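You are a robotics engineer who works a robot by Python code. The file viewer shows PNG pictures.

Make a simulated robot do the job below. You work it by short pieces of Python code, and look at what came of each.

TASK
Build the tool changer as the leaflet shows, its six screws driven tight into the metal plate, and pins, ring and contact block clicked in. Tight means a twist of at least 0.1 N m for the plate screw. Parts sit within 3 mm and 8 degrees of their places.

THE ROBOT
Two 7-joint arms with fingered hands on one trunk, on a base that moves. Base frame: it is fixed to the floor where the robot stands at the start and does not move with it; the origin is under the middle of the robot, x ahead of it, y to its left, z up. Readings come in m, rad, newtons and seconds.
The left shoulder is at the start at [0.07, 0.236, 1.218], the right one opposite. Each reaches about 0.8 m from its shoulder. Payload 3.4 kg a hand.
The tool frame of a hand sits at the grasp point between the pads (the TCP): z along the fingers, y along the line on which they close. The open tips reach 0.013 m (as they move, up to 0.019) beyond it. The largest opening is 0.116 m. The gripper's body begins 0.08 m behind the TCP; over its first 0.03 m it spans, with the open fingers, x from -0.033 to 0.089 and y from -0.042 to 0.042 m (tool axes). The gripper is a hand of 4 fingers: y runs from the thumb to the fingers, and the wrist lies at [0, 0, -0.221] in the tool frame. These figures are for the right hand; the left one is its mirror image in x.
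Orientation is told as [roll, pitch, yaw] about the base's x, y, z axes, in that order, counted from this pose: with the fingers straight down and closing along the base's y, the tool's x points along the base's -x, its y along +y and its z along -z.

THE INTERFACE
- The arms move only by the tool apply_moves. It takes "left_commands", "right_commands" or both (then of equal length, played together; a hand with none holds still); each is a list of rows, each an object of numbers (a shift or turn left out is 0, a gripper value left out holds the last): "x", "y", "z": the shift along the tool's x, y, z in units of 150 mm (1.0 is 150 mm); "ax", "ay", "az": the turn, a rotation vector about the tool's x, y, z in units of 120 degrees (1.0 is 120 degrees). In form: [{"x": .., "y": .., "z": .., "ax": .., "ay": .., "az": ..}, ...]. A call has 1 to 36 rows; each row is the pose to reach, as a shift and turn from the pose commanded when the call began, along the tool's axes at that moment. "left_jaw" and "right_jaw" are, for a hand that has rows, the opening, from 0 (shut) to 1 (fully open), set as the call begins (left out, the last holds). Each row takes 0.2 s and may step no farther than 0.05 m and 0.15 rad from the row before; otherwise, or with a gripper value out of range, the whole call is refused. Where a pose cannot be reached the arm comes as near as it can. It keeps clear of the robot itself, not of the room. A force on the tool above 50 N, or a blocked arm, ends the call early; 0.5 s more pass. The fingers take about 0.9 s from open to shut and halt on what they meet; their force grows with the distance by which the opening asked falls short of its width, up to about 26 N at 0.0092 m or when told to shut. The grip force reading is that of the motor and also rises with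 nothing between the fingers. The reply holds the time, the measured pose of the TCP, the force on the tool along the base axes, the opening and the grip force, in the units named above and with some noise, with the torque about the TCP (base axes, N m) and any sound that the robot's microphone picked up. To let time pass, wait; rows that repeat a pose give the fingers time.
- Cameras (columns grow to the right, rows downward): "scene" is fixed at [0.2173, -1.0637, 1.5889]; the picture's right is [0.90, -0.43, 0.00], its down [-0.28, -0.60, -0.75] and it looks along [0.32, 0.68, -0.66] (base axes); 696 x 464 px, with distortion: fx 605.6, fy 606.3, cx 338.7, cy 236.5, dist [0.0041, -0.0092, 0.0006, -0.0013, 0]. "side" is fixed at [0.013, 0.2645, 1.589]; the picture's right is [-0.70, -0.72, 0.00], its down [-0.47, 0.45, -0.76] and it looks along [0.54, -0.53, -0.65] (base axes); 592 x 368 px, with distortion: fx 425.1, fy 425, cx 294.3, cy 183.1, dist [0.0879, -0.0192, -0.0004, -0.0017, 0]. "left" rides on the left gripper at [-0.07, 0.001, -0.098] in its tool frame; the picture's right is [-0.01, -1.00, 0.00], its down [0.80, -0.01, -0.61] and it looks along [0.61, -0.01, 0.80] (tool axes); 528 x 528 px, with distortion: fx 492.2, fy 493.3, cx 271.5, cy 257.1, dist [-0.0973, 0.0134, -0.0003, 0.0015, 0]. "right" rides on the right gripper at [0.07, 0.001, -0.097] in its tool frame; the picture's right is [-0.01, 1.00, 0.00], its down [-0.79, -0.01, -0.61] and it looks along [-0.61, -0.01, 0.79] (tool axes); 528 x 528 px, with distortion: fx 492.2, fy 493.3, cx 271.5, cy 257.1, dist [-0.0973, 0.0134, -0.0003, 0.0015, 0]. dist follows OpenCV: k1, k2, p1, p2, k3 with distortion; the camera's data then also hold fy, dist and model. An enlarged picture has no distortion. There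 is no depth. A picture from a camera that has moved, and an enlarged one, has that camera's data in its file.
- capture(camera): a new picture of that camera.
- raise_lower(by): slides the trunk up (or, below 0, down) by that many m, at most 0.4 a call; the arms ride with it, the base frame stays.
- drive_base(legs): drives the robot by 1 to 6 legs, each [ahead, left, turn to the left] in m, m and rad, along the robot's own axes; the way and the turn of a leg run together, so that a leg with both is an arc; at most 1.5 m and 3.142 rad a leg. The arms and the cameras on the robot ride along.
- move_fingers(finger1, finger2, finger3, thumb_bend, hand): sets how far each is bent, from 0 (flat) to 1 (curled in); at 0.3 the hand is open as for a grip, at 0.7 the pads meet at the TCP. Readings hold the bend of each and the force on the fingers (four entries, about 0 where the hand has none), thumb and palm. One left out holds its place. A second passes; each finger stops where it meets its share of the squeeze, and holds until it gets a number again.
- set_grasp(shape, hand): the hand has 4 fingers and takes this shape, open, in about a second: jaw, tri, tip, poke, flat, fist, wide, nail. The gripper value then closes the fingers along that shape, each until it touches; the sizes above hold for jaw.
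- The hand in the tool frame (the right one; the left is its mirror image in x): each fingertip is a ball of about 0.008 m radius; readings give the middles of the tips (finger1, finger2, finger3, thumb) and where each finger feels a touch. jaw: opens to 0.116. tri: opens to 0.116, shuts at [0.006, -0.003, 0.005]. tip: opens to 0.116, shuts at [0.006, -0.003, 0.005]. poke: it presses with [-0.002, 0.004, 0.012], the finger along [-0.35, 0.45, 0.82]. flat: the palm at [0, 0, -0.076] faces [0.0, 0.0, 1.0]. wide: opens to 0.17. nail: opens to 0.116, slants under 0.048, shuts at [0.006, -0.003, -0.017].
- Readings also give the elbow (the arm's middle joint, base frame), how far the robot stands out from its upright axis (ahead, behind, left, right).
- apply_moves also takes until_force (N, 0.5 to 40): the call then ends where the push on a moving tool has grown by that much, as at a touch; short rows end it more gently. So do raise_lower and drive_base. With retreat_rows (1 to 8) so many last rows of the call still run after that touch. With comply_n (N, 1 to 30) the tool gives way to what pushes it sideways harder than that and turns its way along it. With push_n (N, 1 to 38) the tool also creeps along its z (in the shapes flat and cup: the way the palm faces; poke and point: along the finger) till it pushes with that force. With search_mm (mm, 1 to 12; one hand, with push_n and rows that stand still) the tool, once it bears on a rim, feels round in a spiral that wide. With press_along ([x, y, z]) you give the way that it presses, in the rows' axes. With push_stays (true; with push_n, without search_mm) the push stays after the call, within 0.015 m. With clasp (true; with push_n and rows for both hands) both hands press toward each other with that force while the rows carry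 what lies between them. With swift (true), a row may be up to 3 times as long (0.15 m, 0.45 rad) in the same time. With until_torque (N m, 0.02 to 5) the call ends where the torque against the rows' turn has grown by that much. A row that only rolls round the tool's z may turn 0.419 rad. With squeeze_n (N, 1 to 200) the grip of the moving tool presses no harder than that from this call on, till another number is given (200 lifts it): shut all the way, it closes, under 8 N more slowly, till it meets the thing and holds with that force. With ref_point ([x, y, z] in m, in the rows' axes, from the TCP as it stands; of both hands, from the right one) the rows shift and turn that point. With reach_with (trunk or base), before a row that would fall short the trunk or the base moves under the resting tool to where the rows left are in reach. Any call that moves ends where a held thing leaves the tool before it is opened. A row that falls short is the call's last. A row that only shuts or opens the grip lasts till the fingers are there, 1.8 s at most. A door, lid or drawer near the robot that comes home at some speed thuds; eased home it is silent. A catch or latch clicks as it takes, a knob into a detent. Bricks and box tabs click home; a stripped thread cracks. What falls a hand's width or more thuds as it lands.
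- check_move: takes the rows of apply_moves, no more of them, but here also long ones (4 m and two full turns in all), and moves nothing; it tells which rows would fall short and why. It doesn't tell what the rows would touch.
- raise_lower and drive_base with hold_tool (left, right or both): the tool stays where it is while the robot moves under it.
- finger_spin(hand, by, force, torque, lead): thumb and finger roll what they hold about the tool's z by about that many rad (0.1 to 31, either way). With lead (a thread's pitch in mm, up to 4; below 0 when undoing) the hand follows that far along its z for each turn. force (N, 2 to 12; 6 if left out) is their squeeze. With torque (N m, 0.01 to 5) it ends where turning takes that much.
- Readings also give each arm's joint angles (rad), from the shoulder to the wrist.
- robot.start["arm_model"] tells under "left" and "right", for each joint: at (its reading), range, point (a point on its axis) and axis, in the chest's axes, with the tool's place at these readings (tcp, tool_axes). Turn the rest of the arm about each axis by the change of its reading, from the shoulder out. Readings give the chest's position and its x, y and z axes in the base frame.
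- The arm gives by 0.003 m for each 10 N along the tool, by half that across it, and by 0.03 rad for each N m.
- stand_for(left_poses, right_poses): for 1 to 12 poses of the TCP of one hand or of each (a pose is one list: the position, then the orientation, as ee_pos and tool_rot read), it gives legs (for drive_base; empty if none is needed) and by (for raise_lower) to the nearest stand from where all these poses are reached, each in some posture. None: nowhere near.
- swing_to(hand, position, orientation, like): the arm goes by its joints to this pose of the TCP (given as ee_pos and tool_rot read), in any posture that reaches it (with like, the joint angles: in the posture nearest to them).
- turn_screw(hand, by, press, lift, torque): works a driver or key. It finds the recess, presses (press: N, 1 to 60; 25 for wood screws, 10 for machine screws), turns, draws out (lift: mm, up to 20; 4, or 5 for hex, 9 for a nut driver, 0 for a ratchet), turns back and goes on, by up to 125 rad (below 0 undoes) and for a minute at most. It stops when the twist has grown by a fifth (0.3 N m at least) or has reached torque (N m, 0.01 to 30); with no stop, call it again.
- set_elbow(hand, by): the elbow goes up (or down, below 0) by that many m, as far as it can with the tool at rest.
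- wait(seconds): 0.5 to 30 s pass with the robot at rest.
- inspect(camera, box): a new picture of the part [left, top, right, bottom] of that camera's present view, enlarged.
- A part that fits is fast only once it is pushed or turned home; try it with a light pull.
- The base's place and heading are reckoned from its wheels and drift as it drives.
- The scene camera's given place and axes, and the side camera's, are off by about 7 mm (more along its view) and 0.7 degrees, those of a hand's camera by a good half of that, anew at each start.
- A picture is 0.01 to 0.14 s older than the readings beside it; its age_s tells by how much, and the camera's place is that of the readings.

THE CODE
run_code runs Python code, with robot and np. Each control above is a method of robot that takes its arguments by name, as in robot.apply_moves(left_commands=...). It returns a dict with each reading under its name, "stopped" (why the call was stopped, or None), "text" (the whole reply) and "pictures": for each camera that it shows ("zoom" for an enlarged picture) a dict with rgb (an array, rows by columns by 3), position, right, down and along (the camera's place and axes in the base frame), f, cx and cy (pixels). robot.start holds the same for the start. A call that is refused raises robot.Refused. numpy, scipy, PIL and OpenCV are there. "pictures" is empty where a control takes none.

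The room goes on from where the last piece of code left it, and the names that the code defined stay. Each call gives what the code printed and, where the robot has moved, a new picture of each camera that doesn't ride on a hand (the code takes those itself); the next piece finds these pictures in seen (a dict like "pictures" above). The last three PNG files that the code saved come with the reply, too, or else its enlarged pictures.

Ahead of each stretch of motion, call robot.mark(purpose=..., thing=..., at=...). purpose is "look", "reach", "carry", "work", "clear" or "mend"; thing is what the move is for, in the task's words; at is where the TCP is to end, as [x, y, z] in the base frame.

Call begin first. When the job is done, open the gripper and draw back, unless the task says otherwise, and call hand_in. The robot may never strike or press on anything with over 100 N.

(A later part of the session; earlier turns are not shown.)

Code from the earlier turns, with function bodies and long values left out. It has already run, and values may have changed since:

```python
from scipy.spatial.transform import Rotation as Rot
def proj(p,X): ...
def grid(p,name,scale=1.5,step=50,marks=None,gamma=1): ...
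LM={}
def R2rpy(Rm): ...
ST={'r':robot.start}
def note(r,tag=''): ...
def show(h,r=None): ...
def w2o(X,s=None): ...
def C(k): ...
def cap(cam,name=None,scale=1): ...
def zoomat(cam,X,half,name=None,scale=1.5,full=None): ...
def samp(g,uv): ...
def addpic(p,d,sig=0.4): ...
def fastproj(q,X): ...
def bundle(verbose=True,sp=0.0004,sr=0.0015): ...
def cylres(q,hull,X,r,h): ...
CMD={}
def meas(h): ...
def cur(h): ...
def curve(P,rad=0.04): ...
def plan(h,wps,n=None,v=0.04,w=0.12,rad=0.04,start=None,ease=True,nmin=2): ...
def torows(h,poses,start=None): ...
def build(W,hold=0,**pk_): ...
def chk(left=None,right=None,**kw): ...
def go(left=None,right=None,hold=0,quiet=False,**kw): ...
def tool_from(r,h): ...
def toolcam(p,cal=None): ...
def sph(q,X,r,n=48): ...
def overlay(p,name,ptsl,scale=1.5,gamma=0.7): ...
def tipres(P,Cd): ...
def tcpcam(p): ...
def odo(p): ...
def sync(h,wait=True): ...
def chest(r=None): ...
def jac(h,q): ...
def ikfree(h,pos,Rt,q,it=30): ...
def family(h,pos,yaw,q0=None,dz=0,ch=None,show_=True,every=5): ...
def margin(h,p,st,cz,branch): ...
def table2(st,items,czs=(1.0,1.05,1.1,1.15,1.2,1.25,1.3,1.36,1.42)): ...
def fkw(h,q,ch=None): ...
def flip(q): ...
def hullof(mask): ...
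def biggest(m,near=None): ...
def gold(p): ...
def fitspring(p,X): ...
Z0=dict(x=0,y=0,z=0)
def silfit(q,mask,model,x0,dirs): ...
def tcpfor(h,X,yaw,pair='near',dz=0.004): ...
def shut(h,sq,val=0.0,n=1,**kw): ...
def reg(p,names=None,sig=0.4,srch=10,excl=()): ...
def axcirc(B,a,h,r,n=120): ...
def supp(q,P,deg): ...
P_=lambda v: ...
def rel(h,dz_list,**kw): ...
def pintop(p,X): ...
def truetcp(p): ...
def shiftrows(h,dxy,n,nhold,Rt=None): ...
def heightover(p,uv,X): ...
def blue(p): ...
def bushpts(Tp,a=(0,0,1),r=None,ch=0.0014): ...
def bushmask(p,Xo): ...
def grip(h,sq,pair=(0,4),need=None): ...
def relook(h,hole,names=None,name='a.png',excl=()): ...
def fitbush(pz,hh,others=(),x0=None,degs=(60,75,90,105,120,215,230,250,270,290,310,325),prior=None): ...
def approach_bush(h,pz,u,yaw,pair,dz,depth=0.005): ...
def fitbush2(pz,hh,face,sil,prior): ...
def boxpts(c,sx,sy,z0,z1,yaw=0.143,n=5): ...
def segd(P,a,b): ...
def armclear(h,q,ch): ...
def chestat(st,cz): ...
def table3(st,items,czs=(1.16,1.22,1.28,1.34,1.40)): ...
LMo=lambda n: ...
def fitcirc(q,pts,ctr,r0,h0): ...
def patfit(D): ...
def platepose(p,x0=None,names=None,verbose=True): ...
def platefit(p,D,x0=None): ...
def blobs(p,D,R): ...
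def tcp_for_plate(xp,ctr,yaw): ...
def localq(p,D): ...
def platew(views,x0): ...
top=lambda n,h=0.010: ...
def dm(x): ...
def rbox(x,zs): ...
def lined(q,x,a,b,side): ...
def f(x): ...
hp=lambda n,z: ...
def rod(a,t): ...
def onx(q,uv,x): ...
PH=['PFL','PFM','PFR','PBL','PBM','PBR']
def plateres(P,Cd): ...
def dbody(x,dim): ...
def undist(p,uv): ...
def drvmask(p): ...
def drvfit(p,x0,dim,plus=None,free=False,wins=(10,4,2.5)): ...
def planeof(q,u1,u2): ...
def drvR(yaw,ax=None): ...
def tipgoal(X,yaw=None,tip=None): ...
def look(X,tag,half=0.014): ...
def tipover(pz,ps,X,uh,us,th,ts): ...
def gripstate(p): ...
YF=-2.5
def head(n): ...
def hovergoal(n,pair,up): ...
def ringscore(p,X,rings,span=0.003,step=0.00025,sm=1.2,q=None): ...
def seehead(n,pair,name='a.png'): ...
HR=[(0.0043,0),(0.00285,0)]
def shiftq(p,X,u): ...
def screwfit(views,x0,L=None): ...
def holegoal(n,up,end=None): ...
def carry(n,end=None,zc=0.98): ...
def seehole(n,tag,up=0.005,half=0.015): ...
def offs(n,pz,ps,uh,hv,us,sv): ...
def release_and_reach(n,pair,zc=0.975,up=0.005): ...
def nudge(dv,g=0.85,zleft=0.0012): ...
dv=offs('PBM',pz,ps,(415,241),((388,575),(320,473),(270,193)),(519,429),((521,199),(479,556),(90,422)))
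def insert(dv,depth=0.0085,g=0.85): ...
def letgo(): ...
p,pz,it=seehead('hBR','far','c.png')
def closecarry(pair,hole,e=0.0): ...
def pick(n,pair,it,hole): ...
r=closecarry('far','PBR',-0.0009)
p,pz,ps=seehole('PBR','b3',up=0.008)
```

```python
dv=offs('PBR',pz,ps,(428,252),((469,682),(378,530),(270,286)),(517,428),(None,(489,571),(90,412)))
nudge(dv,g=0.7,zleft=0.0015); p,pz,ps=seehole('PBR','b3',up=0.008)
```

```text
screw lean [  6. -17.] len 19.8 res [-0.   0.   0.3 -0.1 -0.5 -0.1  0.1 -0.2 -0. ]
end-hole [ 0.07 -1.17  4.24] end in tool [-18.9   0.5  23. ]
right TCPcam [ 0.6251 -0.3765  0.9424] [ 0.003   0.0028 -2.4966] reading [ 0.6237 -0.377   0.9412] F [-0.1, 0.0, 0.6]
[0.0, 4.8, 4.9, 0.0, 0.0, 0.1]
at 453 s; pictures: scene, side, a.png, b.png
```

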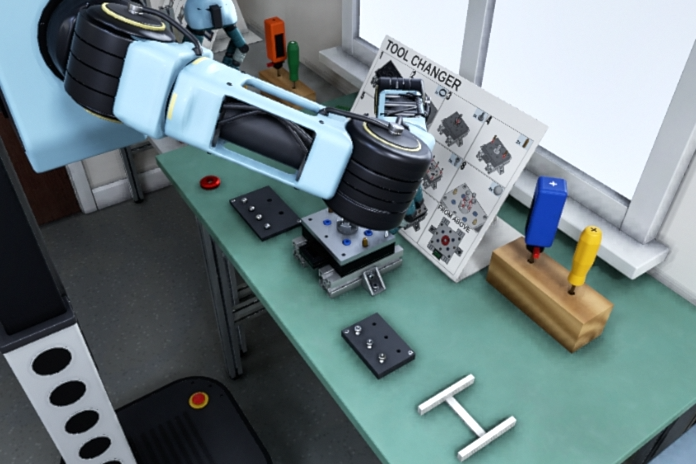

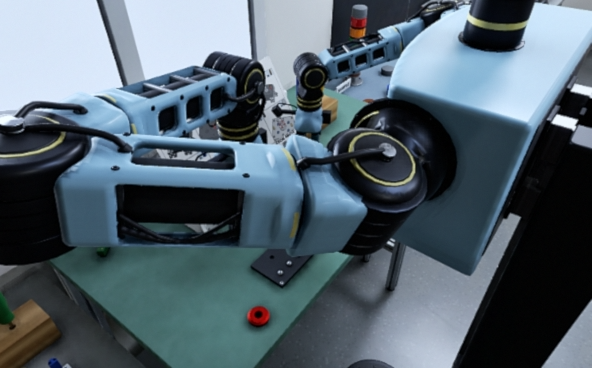

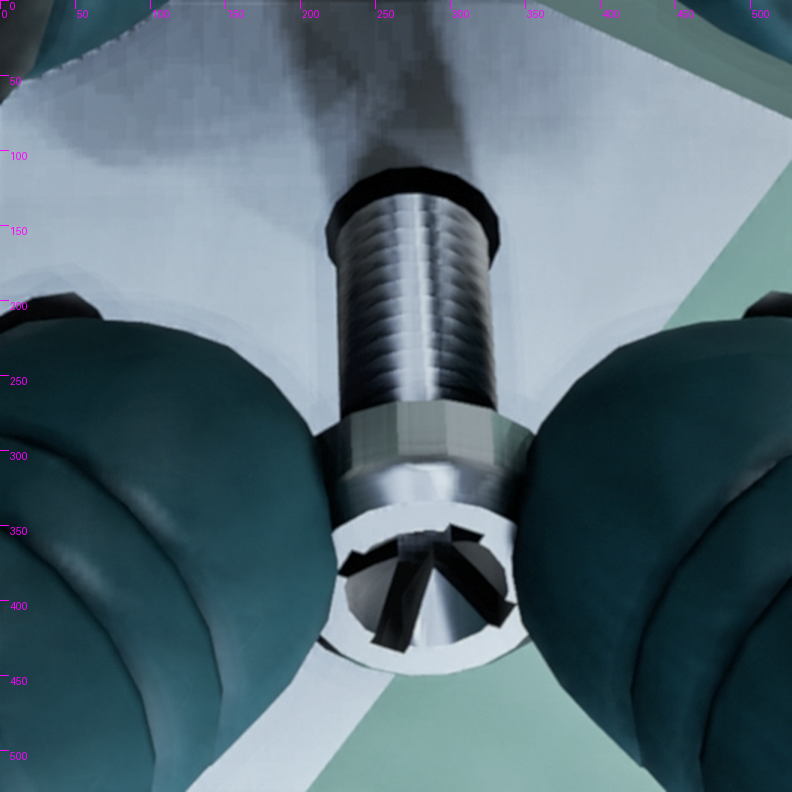

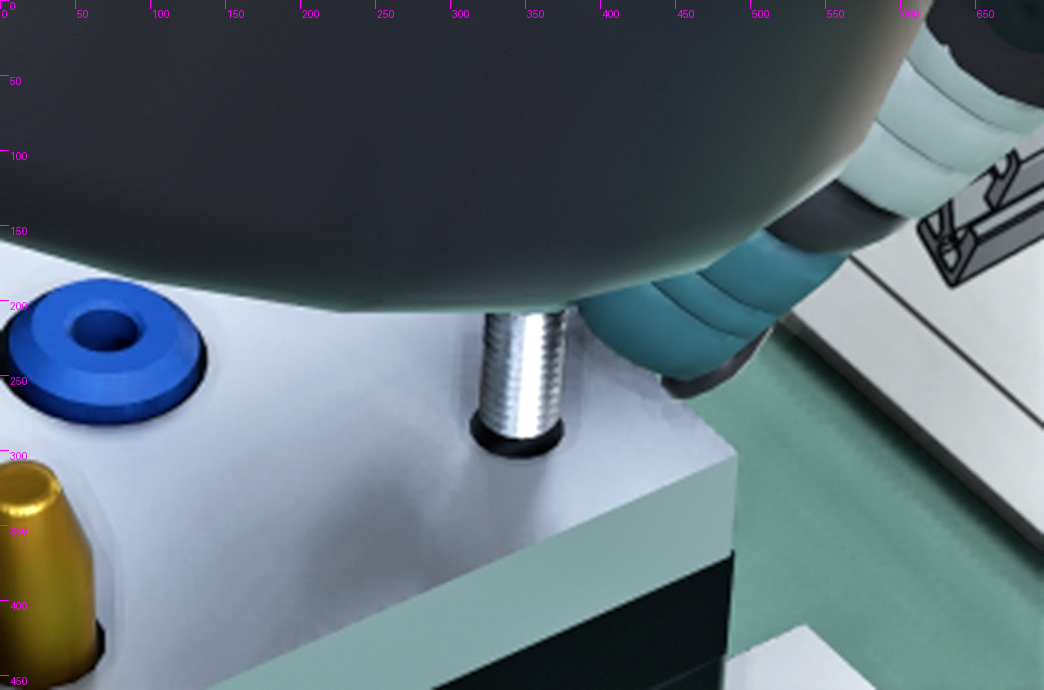

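```python
dv=offs('PBR',pz,ps,(413,235),((427,588),(337,490),(270,193)),(517,428),(None,(479,562),(90,439)))
r=insert(dv,g=0.6)
p,pz,ps=seehole('PBR','b3',up=0.008); print(ST['r']['right_mean force'])
def headheight(n,pz,pair):
    T,Rt=CMD['right']; X=w2o(LM[n]); Y,pts=ringscore(pz,np.r_[X[:2],T[2]-0.004],HR,0.003); return Y-X,Rt.T@(Y-T)
a_,b_=headheight('PBR',pz,'far'); print('head-hole',np.round(a_*1000,1),'in tool',np.round(b_*1000,1))
if ST['r']['right_ee_pos'][2]<0.9345 and np.hypot(*a_[:2])<0.002:
    letgo(); release_and_reach('hFL','near'); p,pz,it=seehead('hFL','near','c.png')
```

```text
screw lean [-14. -26.] len 19.8 res [-0.  -0.   0.2 -0.1 -0.4 -0.1 -0.1 -0.3  0. ]
end-hole [0.27 0.2  0.49] end in tool [-20.1   0.6  24.8]
right t 455.0 stop None pos [ 0.6229 -0.3776  0.9334] rot [ 0.003  0.003 -2.498] F [1.2, 1.0, 0.2] T [0.0, -0.02, 0.0] w 0.0016 gf 4.9 ff [0.0, 5.2, 5.1, 0.0, 0.0, 0.1]
    right joints allow a turn about the tool's z of: [1.047, -4.887] | stops so far: 1, the hardest at 64 N
right TCPcam [ 0.6228 -0.3776  0.9333] [ 0.0013  0.0011 -2.4951] reading [ 0.6228 -0.3776  0.9333] F [0.2, 0.7, 0.8]
[0.0, 5.1, 5.1, 0.0, 0.0, 0.1]
[0.78, 0.85, 0.2]
head-hole [ 0.1 -0.4 11.5] in tool [-19.    0.8   4. ]
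open 0.0192 [0.0, 0.0, 0.1, 0.0, 0.0, 0.1] None
right t 459.4 stop None pos [ 0.4789 -0.5222  0.8727] rot [ 0.003  0.    -2.507] F [-0.2, 0.3, -0.2] T [0.01, -0.01, 0.0] w 0.0193 gf 0.0 ff [0.1, 0.0, 0.0, 0.0, 0.0, 0.0]
    right joints allow a turn about the tool's z of: [1.047, -4.887] | stops so far: 1, the hardest at 64 N
12 rows, err [-1.1 -0.7 -0.5]
right TCPcam [ 0.4794 -0.5224  0.8741] [-0.0007  0.0019 -2.5034] reading [ 0.4789 -0.5224  0.8726] F [0.0, -0.5, -0.6]
head in tool [19.55  0.57  9.43] map diff [ 0.2 -1.1  0. ]
at 460 s; pictures: scene, side, a.png, b.png, c.png
```

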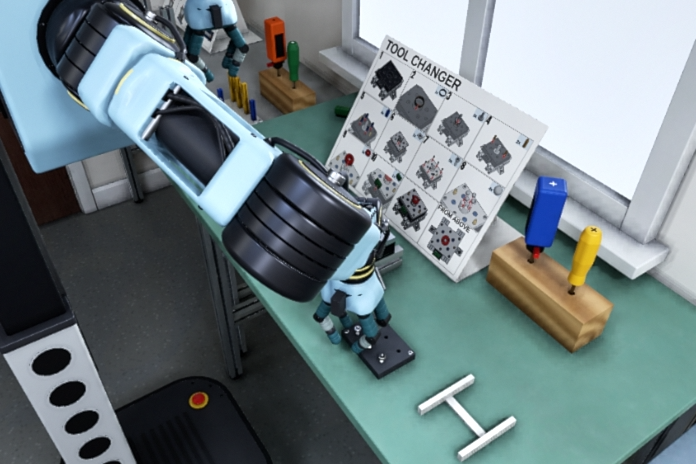

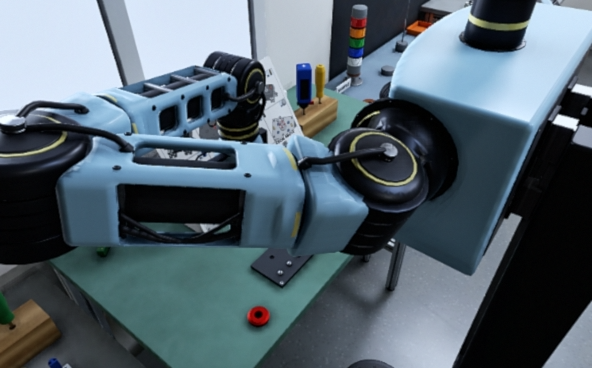

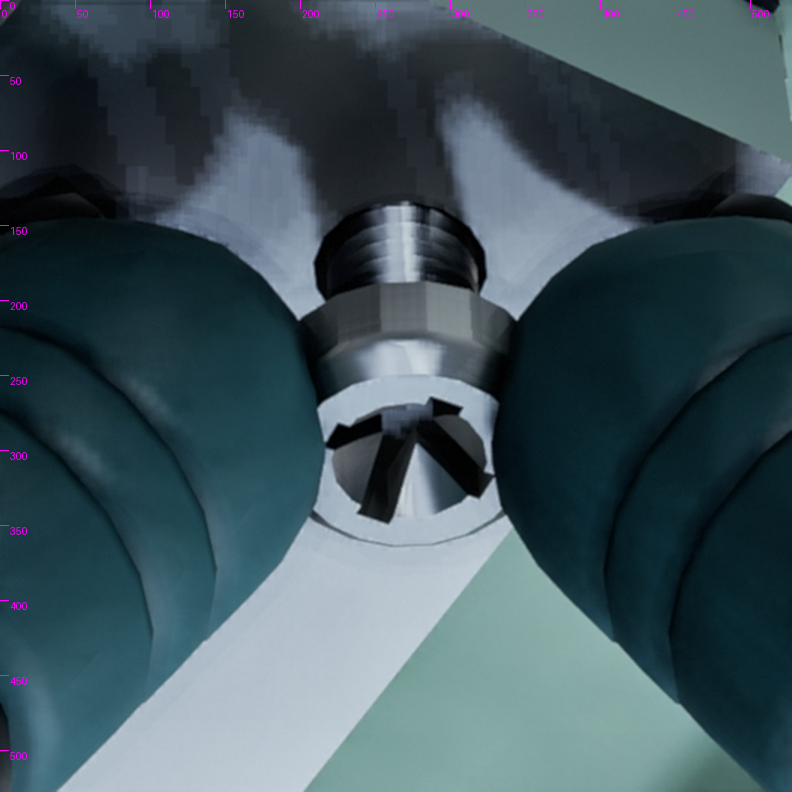

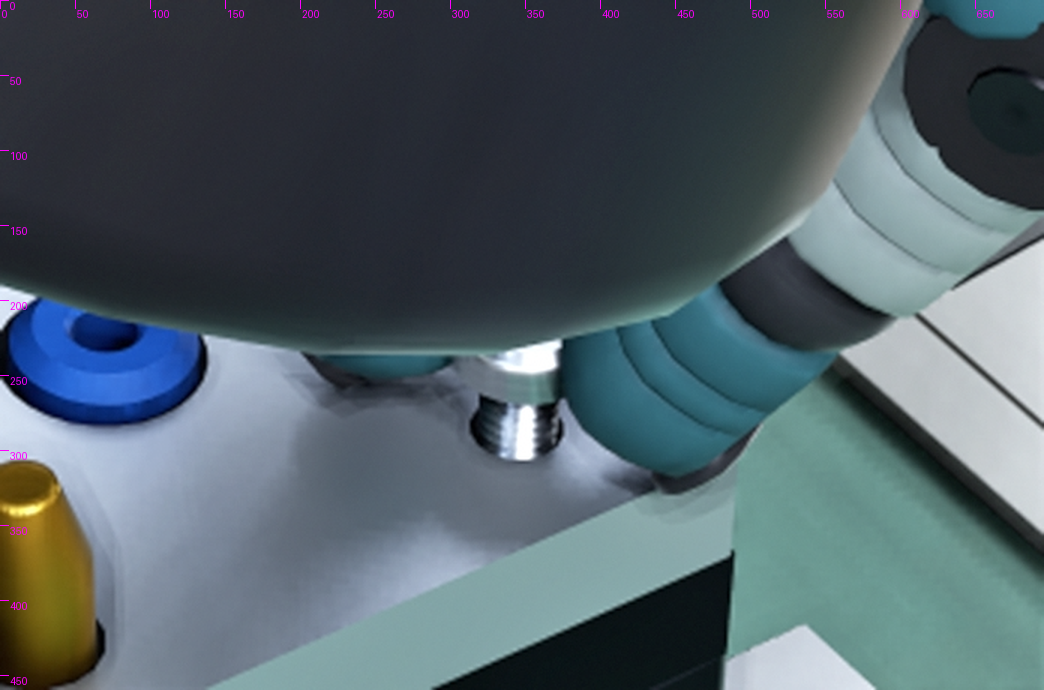

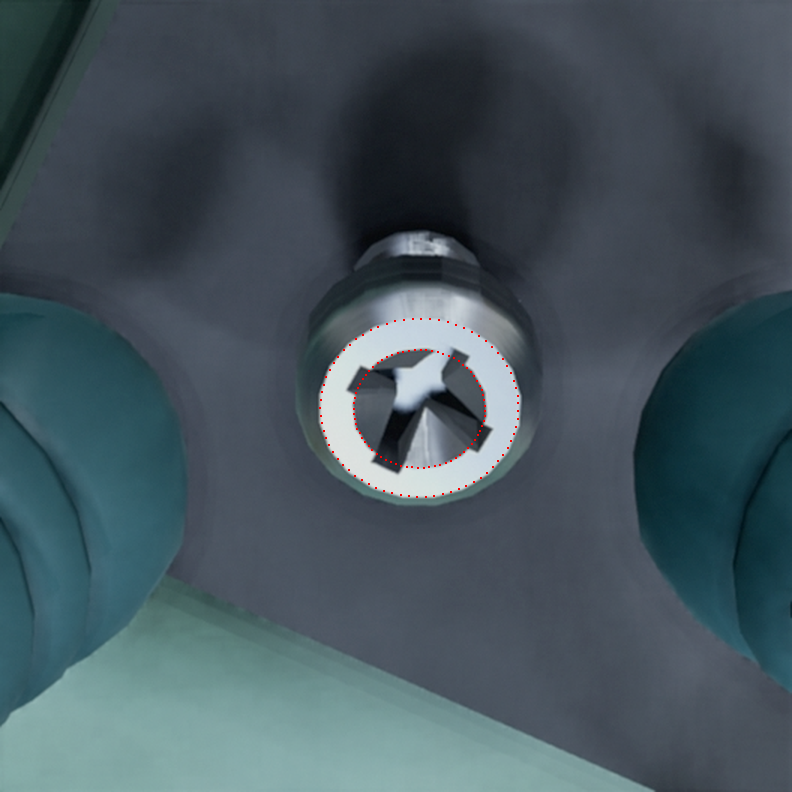

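```python
r=pick('hFL','near',it,'PFL')
if r: p,pz,ps=seehole('PFL','f1',up=0.008); pp=zoomat('scene',LM['PBM']+[0,0,0.004],0.055); grid(pp,'c.png',gamma=0.9)
```

```text
False [0.4799, -0.5215, 0.868]
right TCPcam [ 0.4814 -0.5214  0.8676] [-0.0002  0.0023 -2.5039] reading [ 0.4803 -0.5216  0.868 ] F [-0.5, -0.7, 2.1]
head in tool [18.66 -0.11  3.01] map diff [ 1.1 -0.1  0. ]
x error mm -0.79
[5.8, 0.0, 0.1, 0.0, 5.1, 0.1] [[0.0176, 0.0082, 0.0079], None, None, [0.0181, -0.0057, 0.0066]]
right TCPcam [ 0.4791 -0.5211  0.868 ] [-0.0002  0.0041 -2.5046] reading [ 0.4798 -0.5215  0.8682] F [0.1, 1.6, 3.9]
right t 467.2 stop None pos [ 0.4942 -0.3036  0.9438] rot [ 0.002 -0.009 -2.499] F [-0.3, 0.2, 0.4] T [-0.01, 0.02, -0.01] w 0.0022 gf 4.7 ff [5.0, 0.0, 0.0, 0.0, 5.0, 0.1]
    right joints allow a turn about the tool's z of: [1.222, -5.585] | stops so far: 1, the hardest at 64 N
18 rows
right TCPcam [ 0.4943 -0.3033  0.9438] [-0.0029 -0.0079 -2.497 ] reading [ 0.494  -0.3037  0.9438] F [1.1, -0.1, 0.4]
[5.1, 0.0, 0.0, 0.0, 5.1, 0.0]
at 468 s; pictures: scene, side, a.png, b.png, c.png
```

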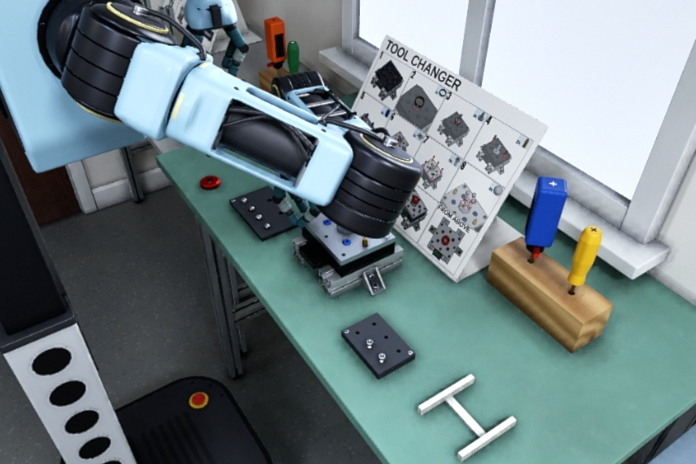

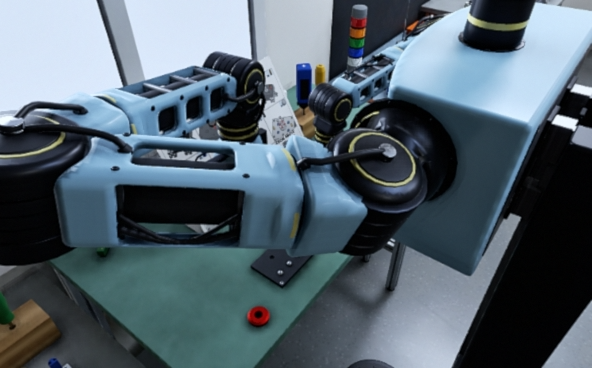

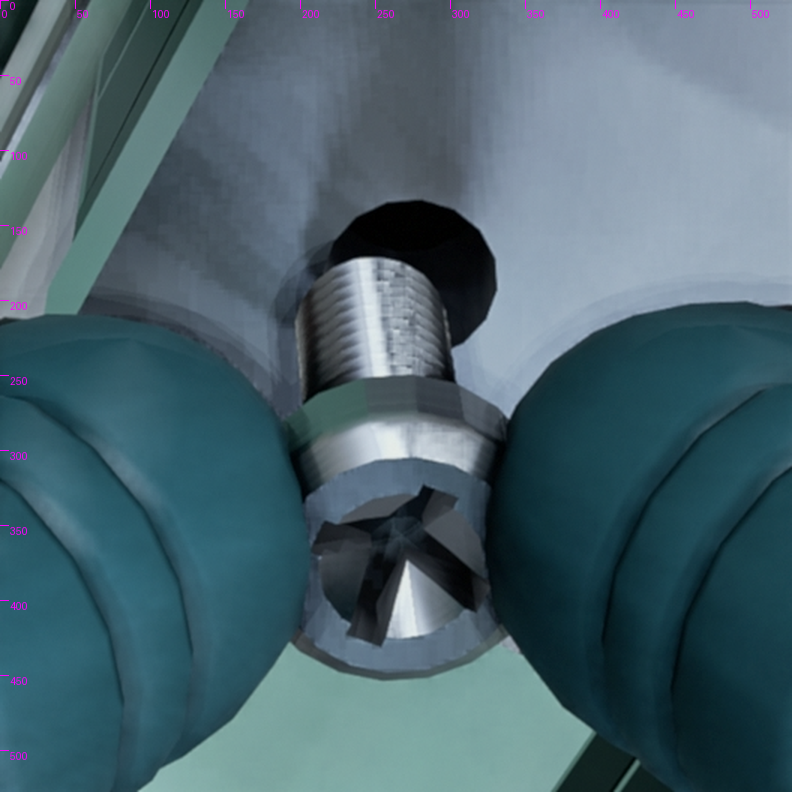

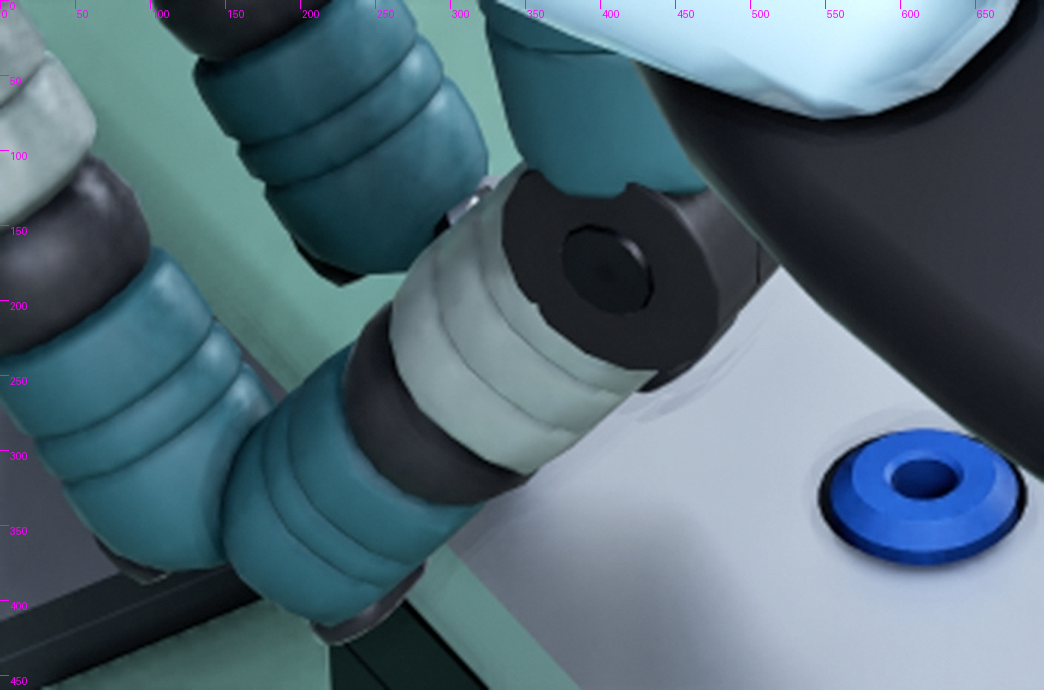

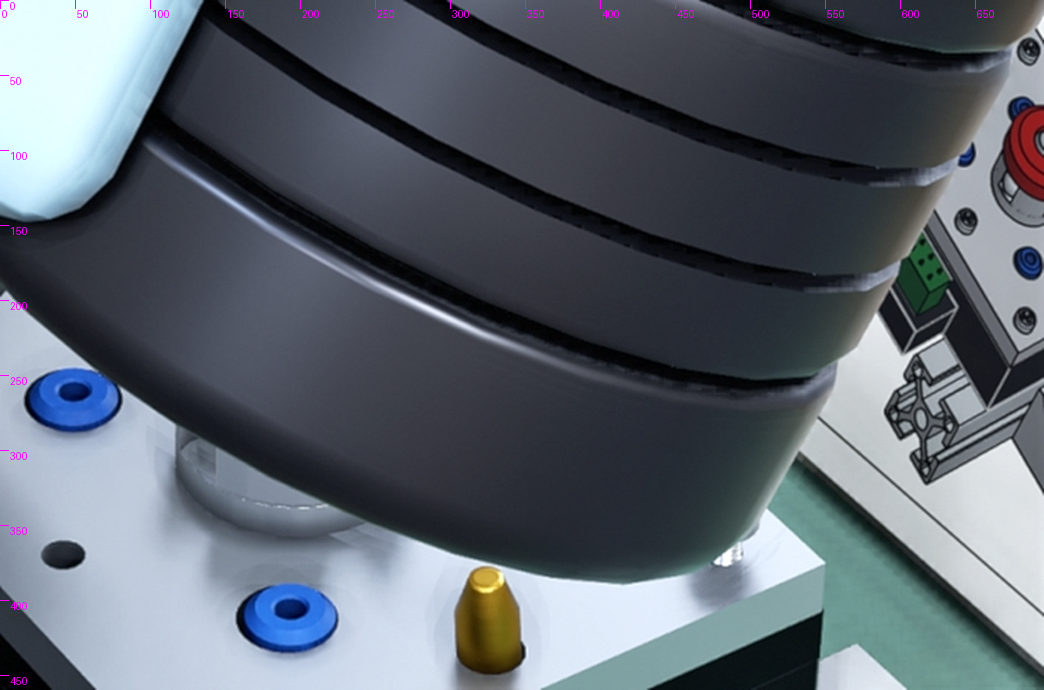

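```python
pl=zoomat('left',LM['PFL']+[0,0,0.009],0.018); grid(pl,'a.png',gamma=0.9); plf=cap('left'); grid(plf,'b.png',marks=proj(C(plf),[LM[n] for n in PH]))
```

```text
at 468 s; pictures: a.png, b.png
```

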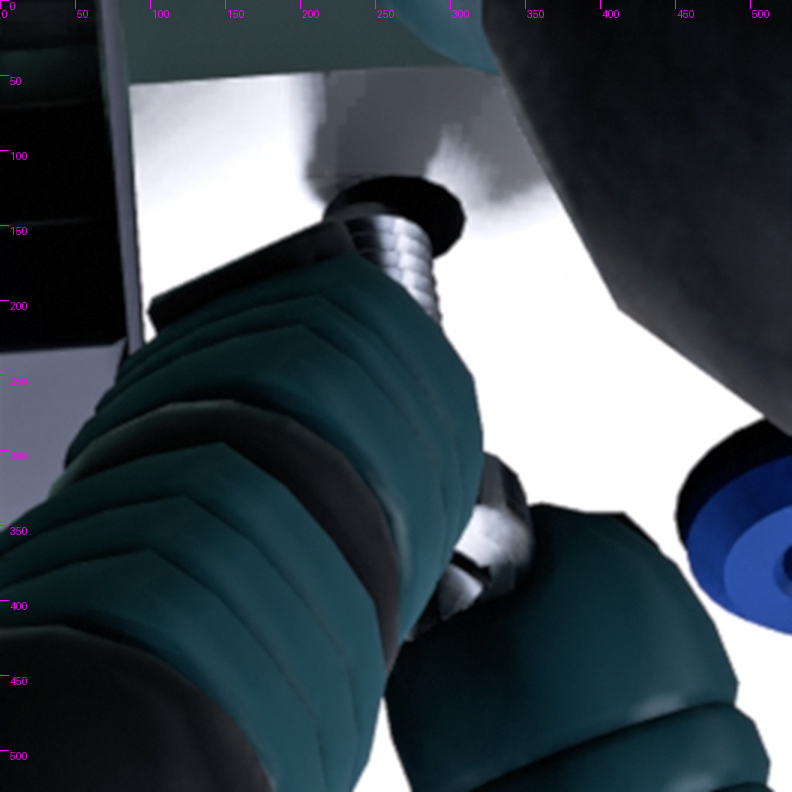

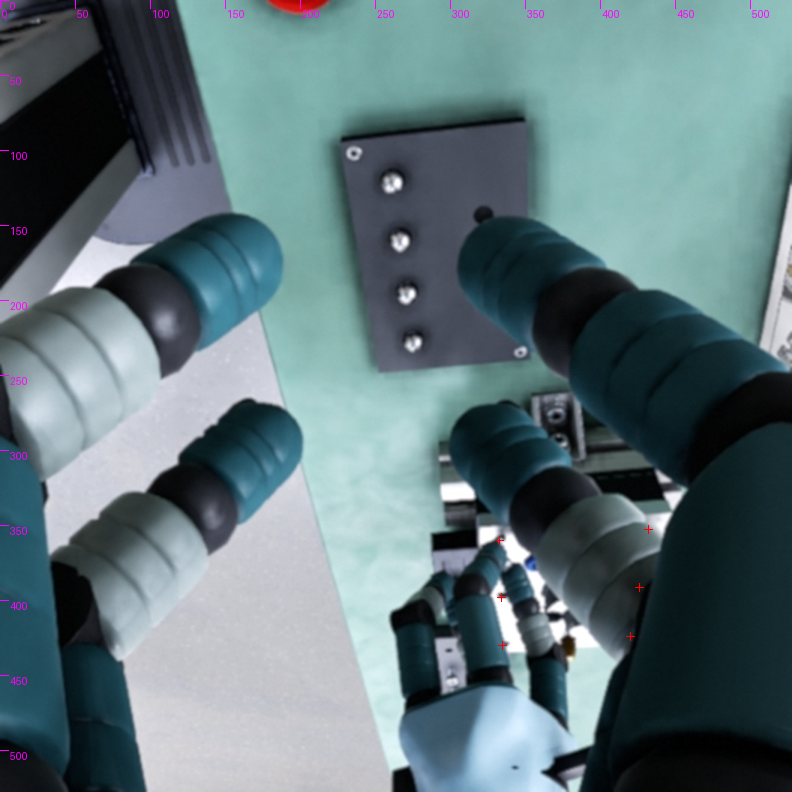

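```python
def offs2(n,pz,p2,uh,hv,u2,v2):
    X=w2o(LM[n]); views=[(shiftq(pz,X,uh),*hv),(shiftq(p2,X,u2),*v2)]
    tp_,en_=screwfit(views,X+[0,0,0.023],0.0198); T,Rt=CMD['right']; Tt=T+views[0][0]['position']-odo(pz)['position']
    print('end-hole',np.round((en_-X)*1000,2),'end in tool',np.round(Rt.T@(en_-Tt)*1000,1),'head in tool',np.round(Rt.T@(tp_-Tt)*1000,1)); return en_-X,(tp_-en_)/0.0198,Rt.T@(en_-Tt)
dv,lean,endt=offs2('PFL',pz,pl,(413.5,277),((401,566),(296,451),(270,257)),(394,219),(None,(304,432),(270,214)))
```

```text
screw lean [ 37. -34.] len 19.81 res [ 0.  -0.1 -0.1  1.2  1.1 -0.9  0.4 -0.3  0.1]
end-hole [-1.57  0.89  2.06] end in tool [17.8 -0.2 24.4] head in tool [17.9  0.7  4.6]
at 468 s; pictures: none, as the robot has not moved
```

```python
def nudge2(dv,lean,endt,g=0.8,zleft=0.0015,gl=0.8):
    T,Rt=CMD['right']; e=T+Rt@endt; Rn=Rot.from_rotvec(gl*np.cross(lean,[0,0,1])).as_matrix()@Rt if np.hypot(*lean[:2])>0.03 else Rt
    G=e+[-g*dv[0],-g*dv[1],-(dv[2]-zleft)]-Rn@endt
    return go(right=[(G,list(R2rpy(Rn)))],v=0.0015,w=0.02,until_force=2.5,quiet=True)
def seehole2(n,up=0.008,half=0.015):
    p=sync('right'); Xw=LM[n]+[0,0,up]; pz=zoomat('right',Xw,half,full=p); pl=zoomat('left',Xw,0.018)
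    grid(pz,'a.png',gamma=0.9); grid(pl,'b.png',gamma=0.9); print(ST['r']['right_finger forces']); return p,pz,pl
nudge2(dv,lean,endt); p,pz,pl=seehole2('PFL')
```

```text
right TCPcam [ 0.4942 -0.3031  0.9408] [ 0.038   0.0012 -2.4964] reading [ 0.4936 -0.3028  0.9406] F [-0.3, -0.4, 0.2]
[5.1, 0.1, 0.0, 0.1, 5.0, 0.1]
at 470 s; pictures: scene, side, a.png, b.png
```

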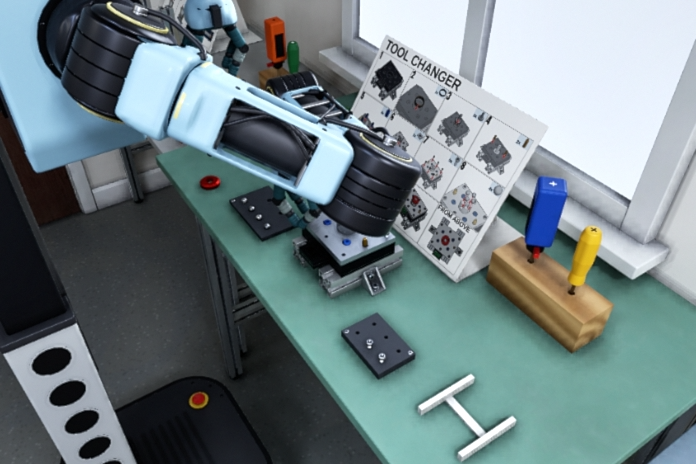

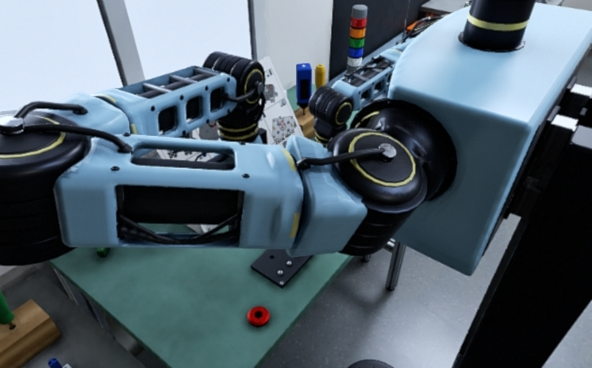

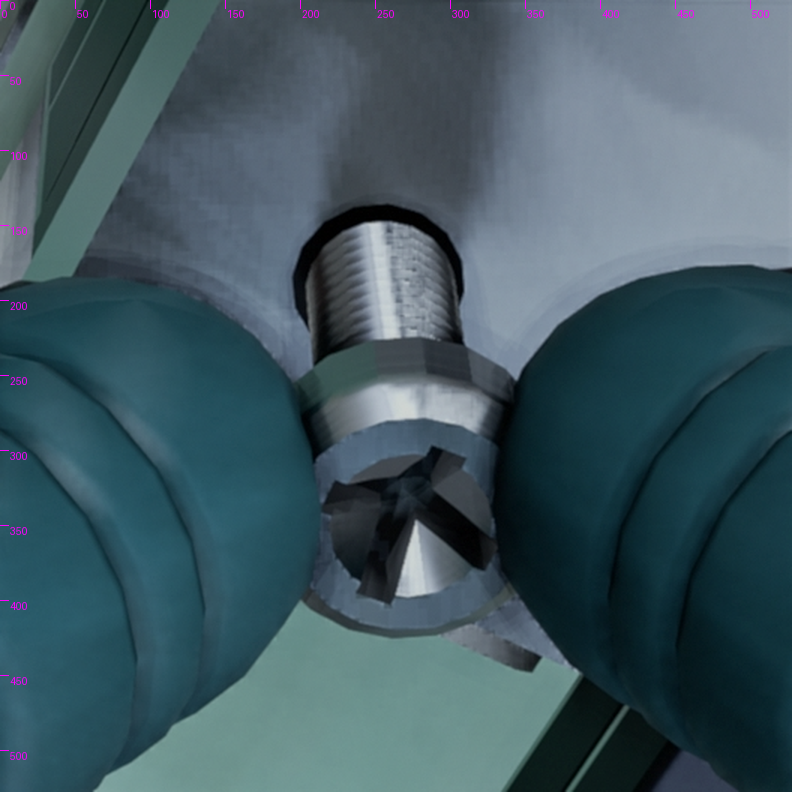

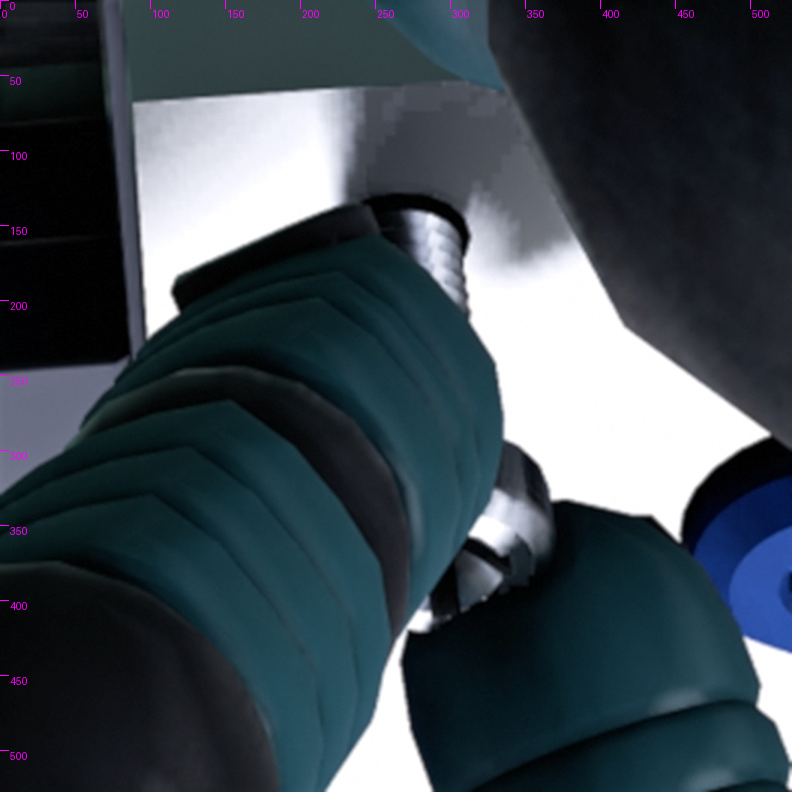

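```python
r=insert(np.array([0.0001,0,0.0]),depth=0.008,g=0.6)
p,pz,pl=seehole2('PFL'); print(ST['r']['right_mean force'])
a_,b_=headheight('PFL',pz,'near'); print('head-hole',np.round(a_*1000,1),'in tool',np.round(b_*1000,1))
if ST['r']['right_ee_pos'][2]<0.935 and np.hypot(*a_[:2])<0.002:
    letgo(); release_and_reach('hFM','near'); p,pz,it=seehead('hFM','near','c.png')
```

```text
right t 471.9 stop None pos [ 0.4935 -0.3045  0.9333] rot [ 0.039  0.002 -2.5  ] F [0.4, -0.9, -0.3] T [0.01, -0.01, -0.02] w 0.003 gf 5.4 ff [5.8, 0.1, 0.0, 0.1, 5.7, 0.1]
    right joints allow a turn about the tool's z of: [1.745, -5.76] | stops so far: 1, the hardest at 64 N
right TCPcam [ 0.4943 -0.3049  0.9322] [ 0.0382  0.0014 -2.4974] reading [ 0.4935 -0.3046  0.9333] F [-0.2, -0.1, 0.6]
[5.9, 0.1, 0.0, 0.0, 5.8, 0.0]
[-0.07, 0.23, -0.14]
head-hole [ 0.  -1.1 10.4] in tool [17.8  0.1  4. ]
open 0.0177 [0.0, 0.0, 0.0, 0.0, 0.0, 0.1] None
right t 476.6 stop None pos [ 0.4844 -0.5529  0.8748] rot [-0.002  0.003 -2.5  ] F [-1.0, 0.9, -0.6] T [0.0, 0.0, -0.01] w 0.0178 gf 0.0 ff [0.0, 0.1, 0.0, 0.0, 0.1, 0.1]
    right joints allow a turn about the tool's z of: [1.047, -4.712] | stops so far: 1, the hardest at 64 N
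14 rows, err [-0.2  0.3  1.6]
right TCPcam [ 0.4846 -0.5523  0.8742] [-0.0018  0.0023 -2.4973] reading [ 0.4843 -0.5529  0.8749] F [-0.4, -0.7, -0.2]
head in tool [18.22  0.84  9.81] map diff [-0.1 -0.2  0. ]
at 477 s; pictures: scene, side, a.png, b.png, c.png
```

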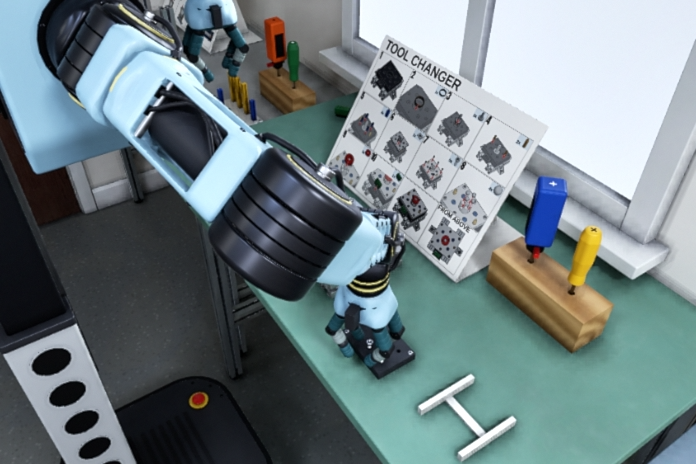

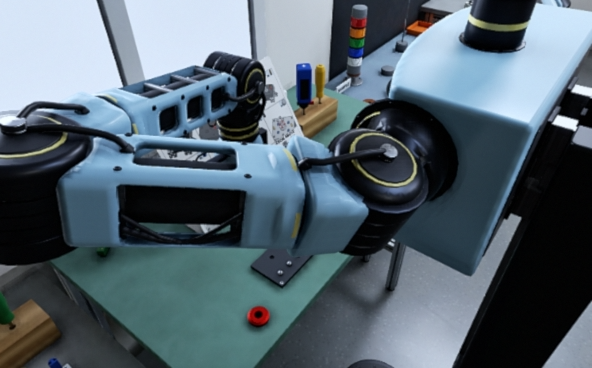

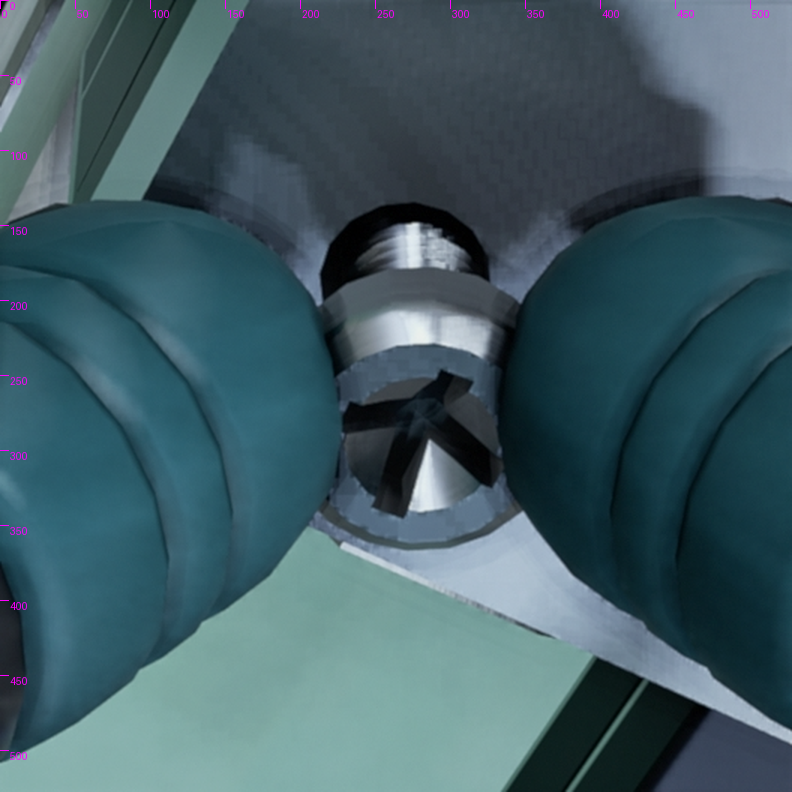

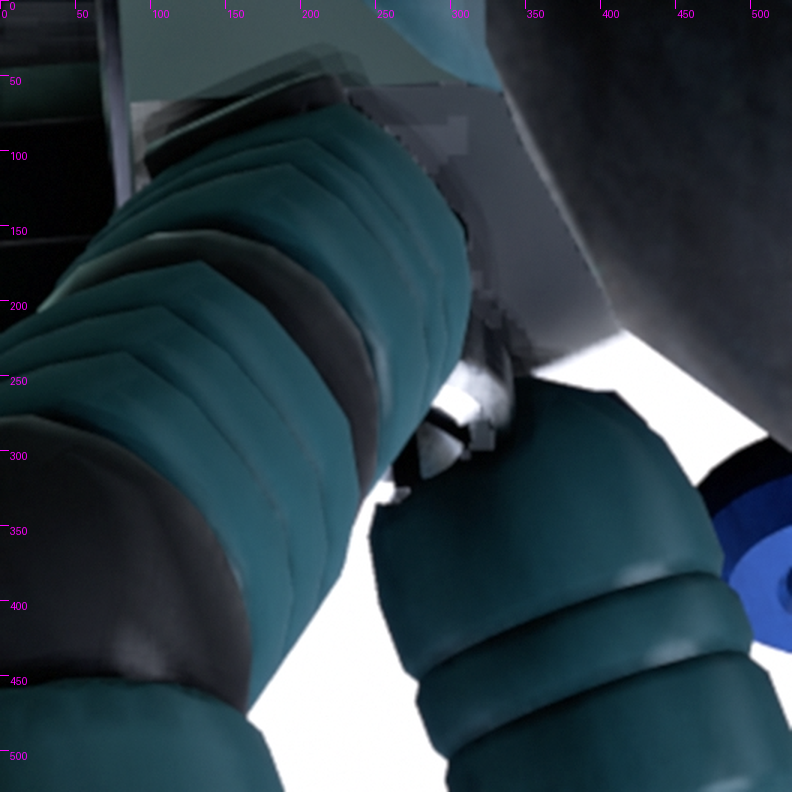

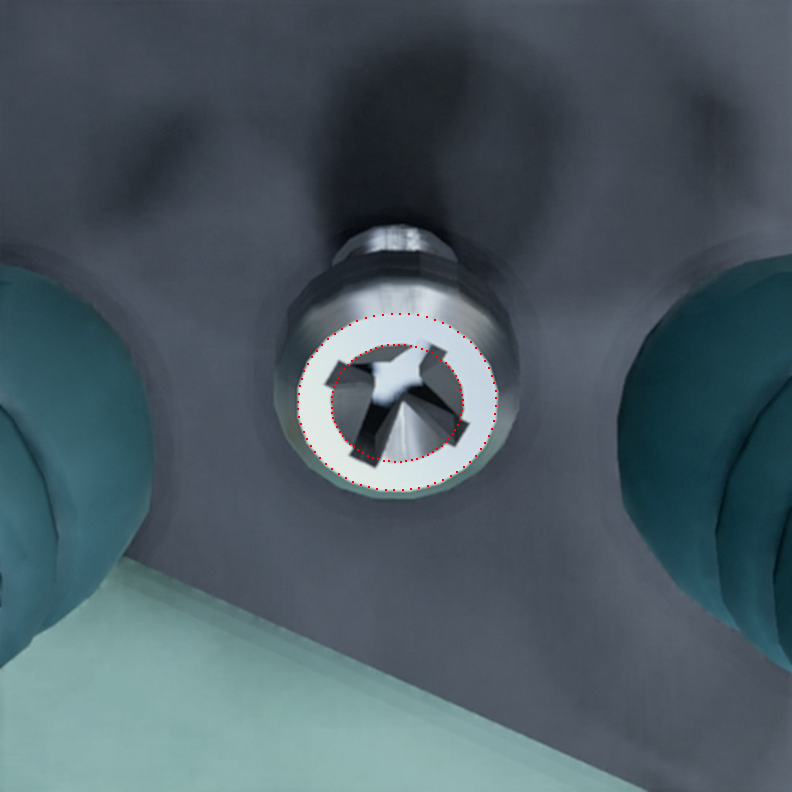

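```python
def pick(n,pair,it,hole):
    sx=0.019 if pair=='near' else -0.019
    T,Rt=CMD['right']; d=Rt@np.array([it[0]-sx,it[1],0])*0.7; dz=(T[2]+ST['r']['right_ee_pos'][2])/2-0.8684
    go(right=[(T+d-[0,0,0.4*dz],None),(T+d-[0,0,dz+0.0004],None)],v=0.0018,rad=0.0003,ease=False,until_force=1.5,quiet=True); print(ST['r']['stopped'] is not None,ST['r']['right_ee_pos'])
    p,pz,it=seehead(n,pair,'c.png'); zt=0.5*(it[2]+ST['r']['right_ee_pos'][2]-0.8646); e=it[0]-sx+(it[2]-zt)*(0.87 if pair=='far' else 0.5); print('x error mm',round(e*1000,2),'head z',round(zt*1000,1))
    if abs(e)>0.002 or zt>0.0052: print('NOT centred'); return None
    return closecarry(pair,hole,0.8*e if abs(e)>0.0005 else 0.0)
r=pick('hFM','near',it,'PFM')
if r:
    p,pz,pl=seehole2('PFM'); ps=zoomat('scene',LM['PFM']+[0,0,0.008],0.017); grid(ps,'c.png',gamma=0.9)
```

```text
False [0.4848, -0.5536, 0.8684]
right TCPcam [ 0.4852 -0.5529  0.8688] [-0.0026  0.0021 -2.499 ] reading [ 0.4849 -0.5536  0.8684] F [0.2, -0.5, 0.5]
head in tool [18.84  0.19  4.32] map diff [0.5 0.  0. ]
x error mm -0.03 head z 4.1
[4.7, 0.0, 0.1, 0.0, 4.7, 0.0] [[0.0189, 0.0046, 0.0047], None, None, [0.0188, -0.0062, 0.0047]]
right TCPcam [ 0.4852 -0.5529  0.8686] [-0.0021  0.0022 -2.4992] reading [ 0.485  -0.5536  0.8683] F [0.4, 0.0, 0.6]
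right t 484.1 stop None pos [ 0.4993 -0.3579  0.9449] rot [ 0.     0.001 -2.499] F [1.1, 0.0, -0.1] T [-0.01, 0.01, -0.04] w 0.0052 gf 5.4 ff [4.4, 0.1, 0.0, 0.0, 4.5, 0.0]
    right joints allow a turn about the tool's z of: [0.698, -5.411] | stops so far: 1, the hardest at 64 N
17 rows
right TCPcam [ 0.4999 -0.3579  0.9457] [-0.0016  0.0019 -2.4985] reading [ 0.4995 -0.3579  0.9448] F [-0.8, -0.3, 0.3]
[4.5, 0.0, 0.1, 0.1, 4.6, 0.0]
at 485 s; pictures: scene, side, a.png, b.png, c.png
```

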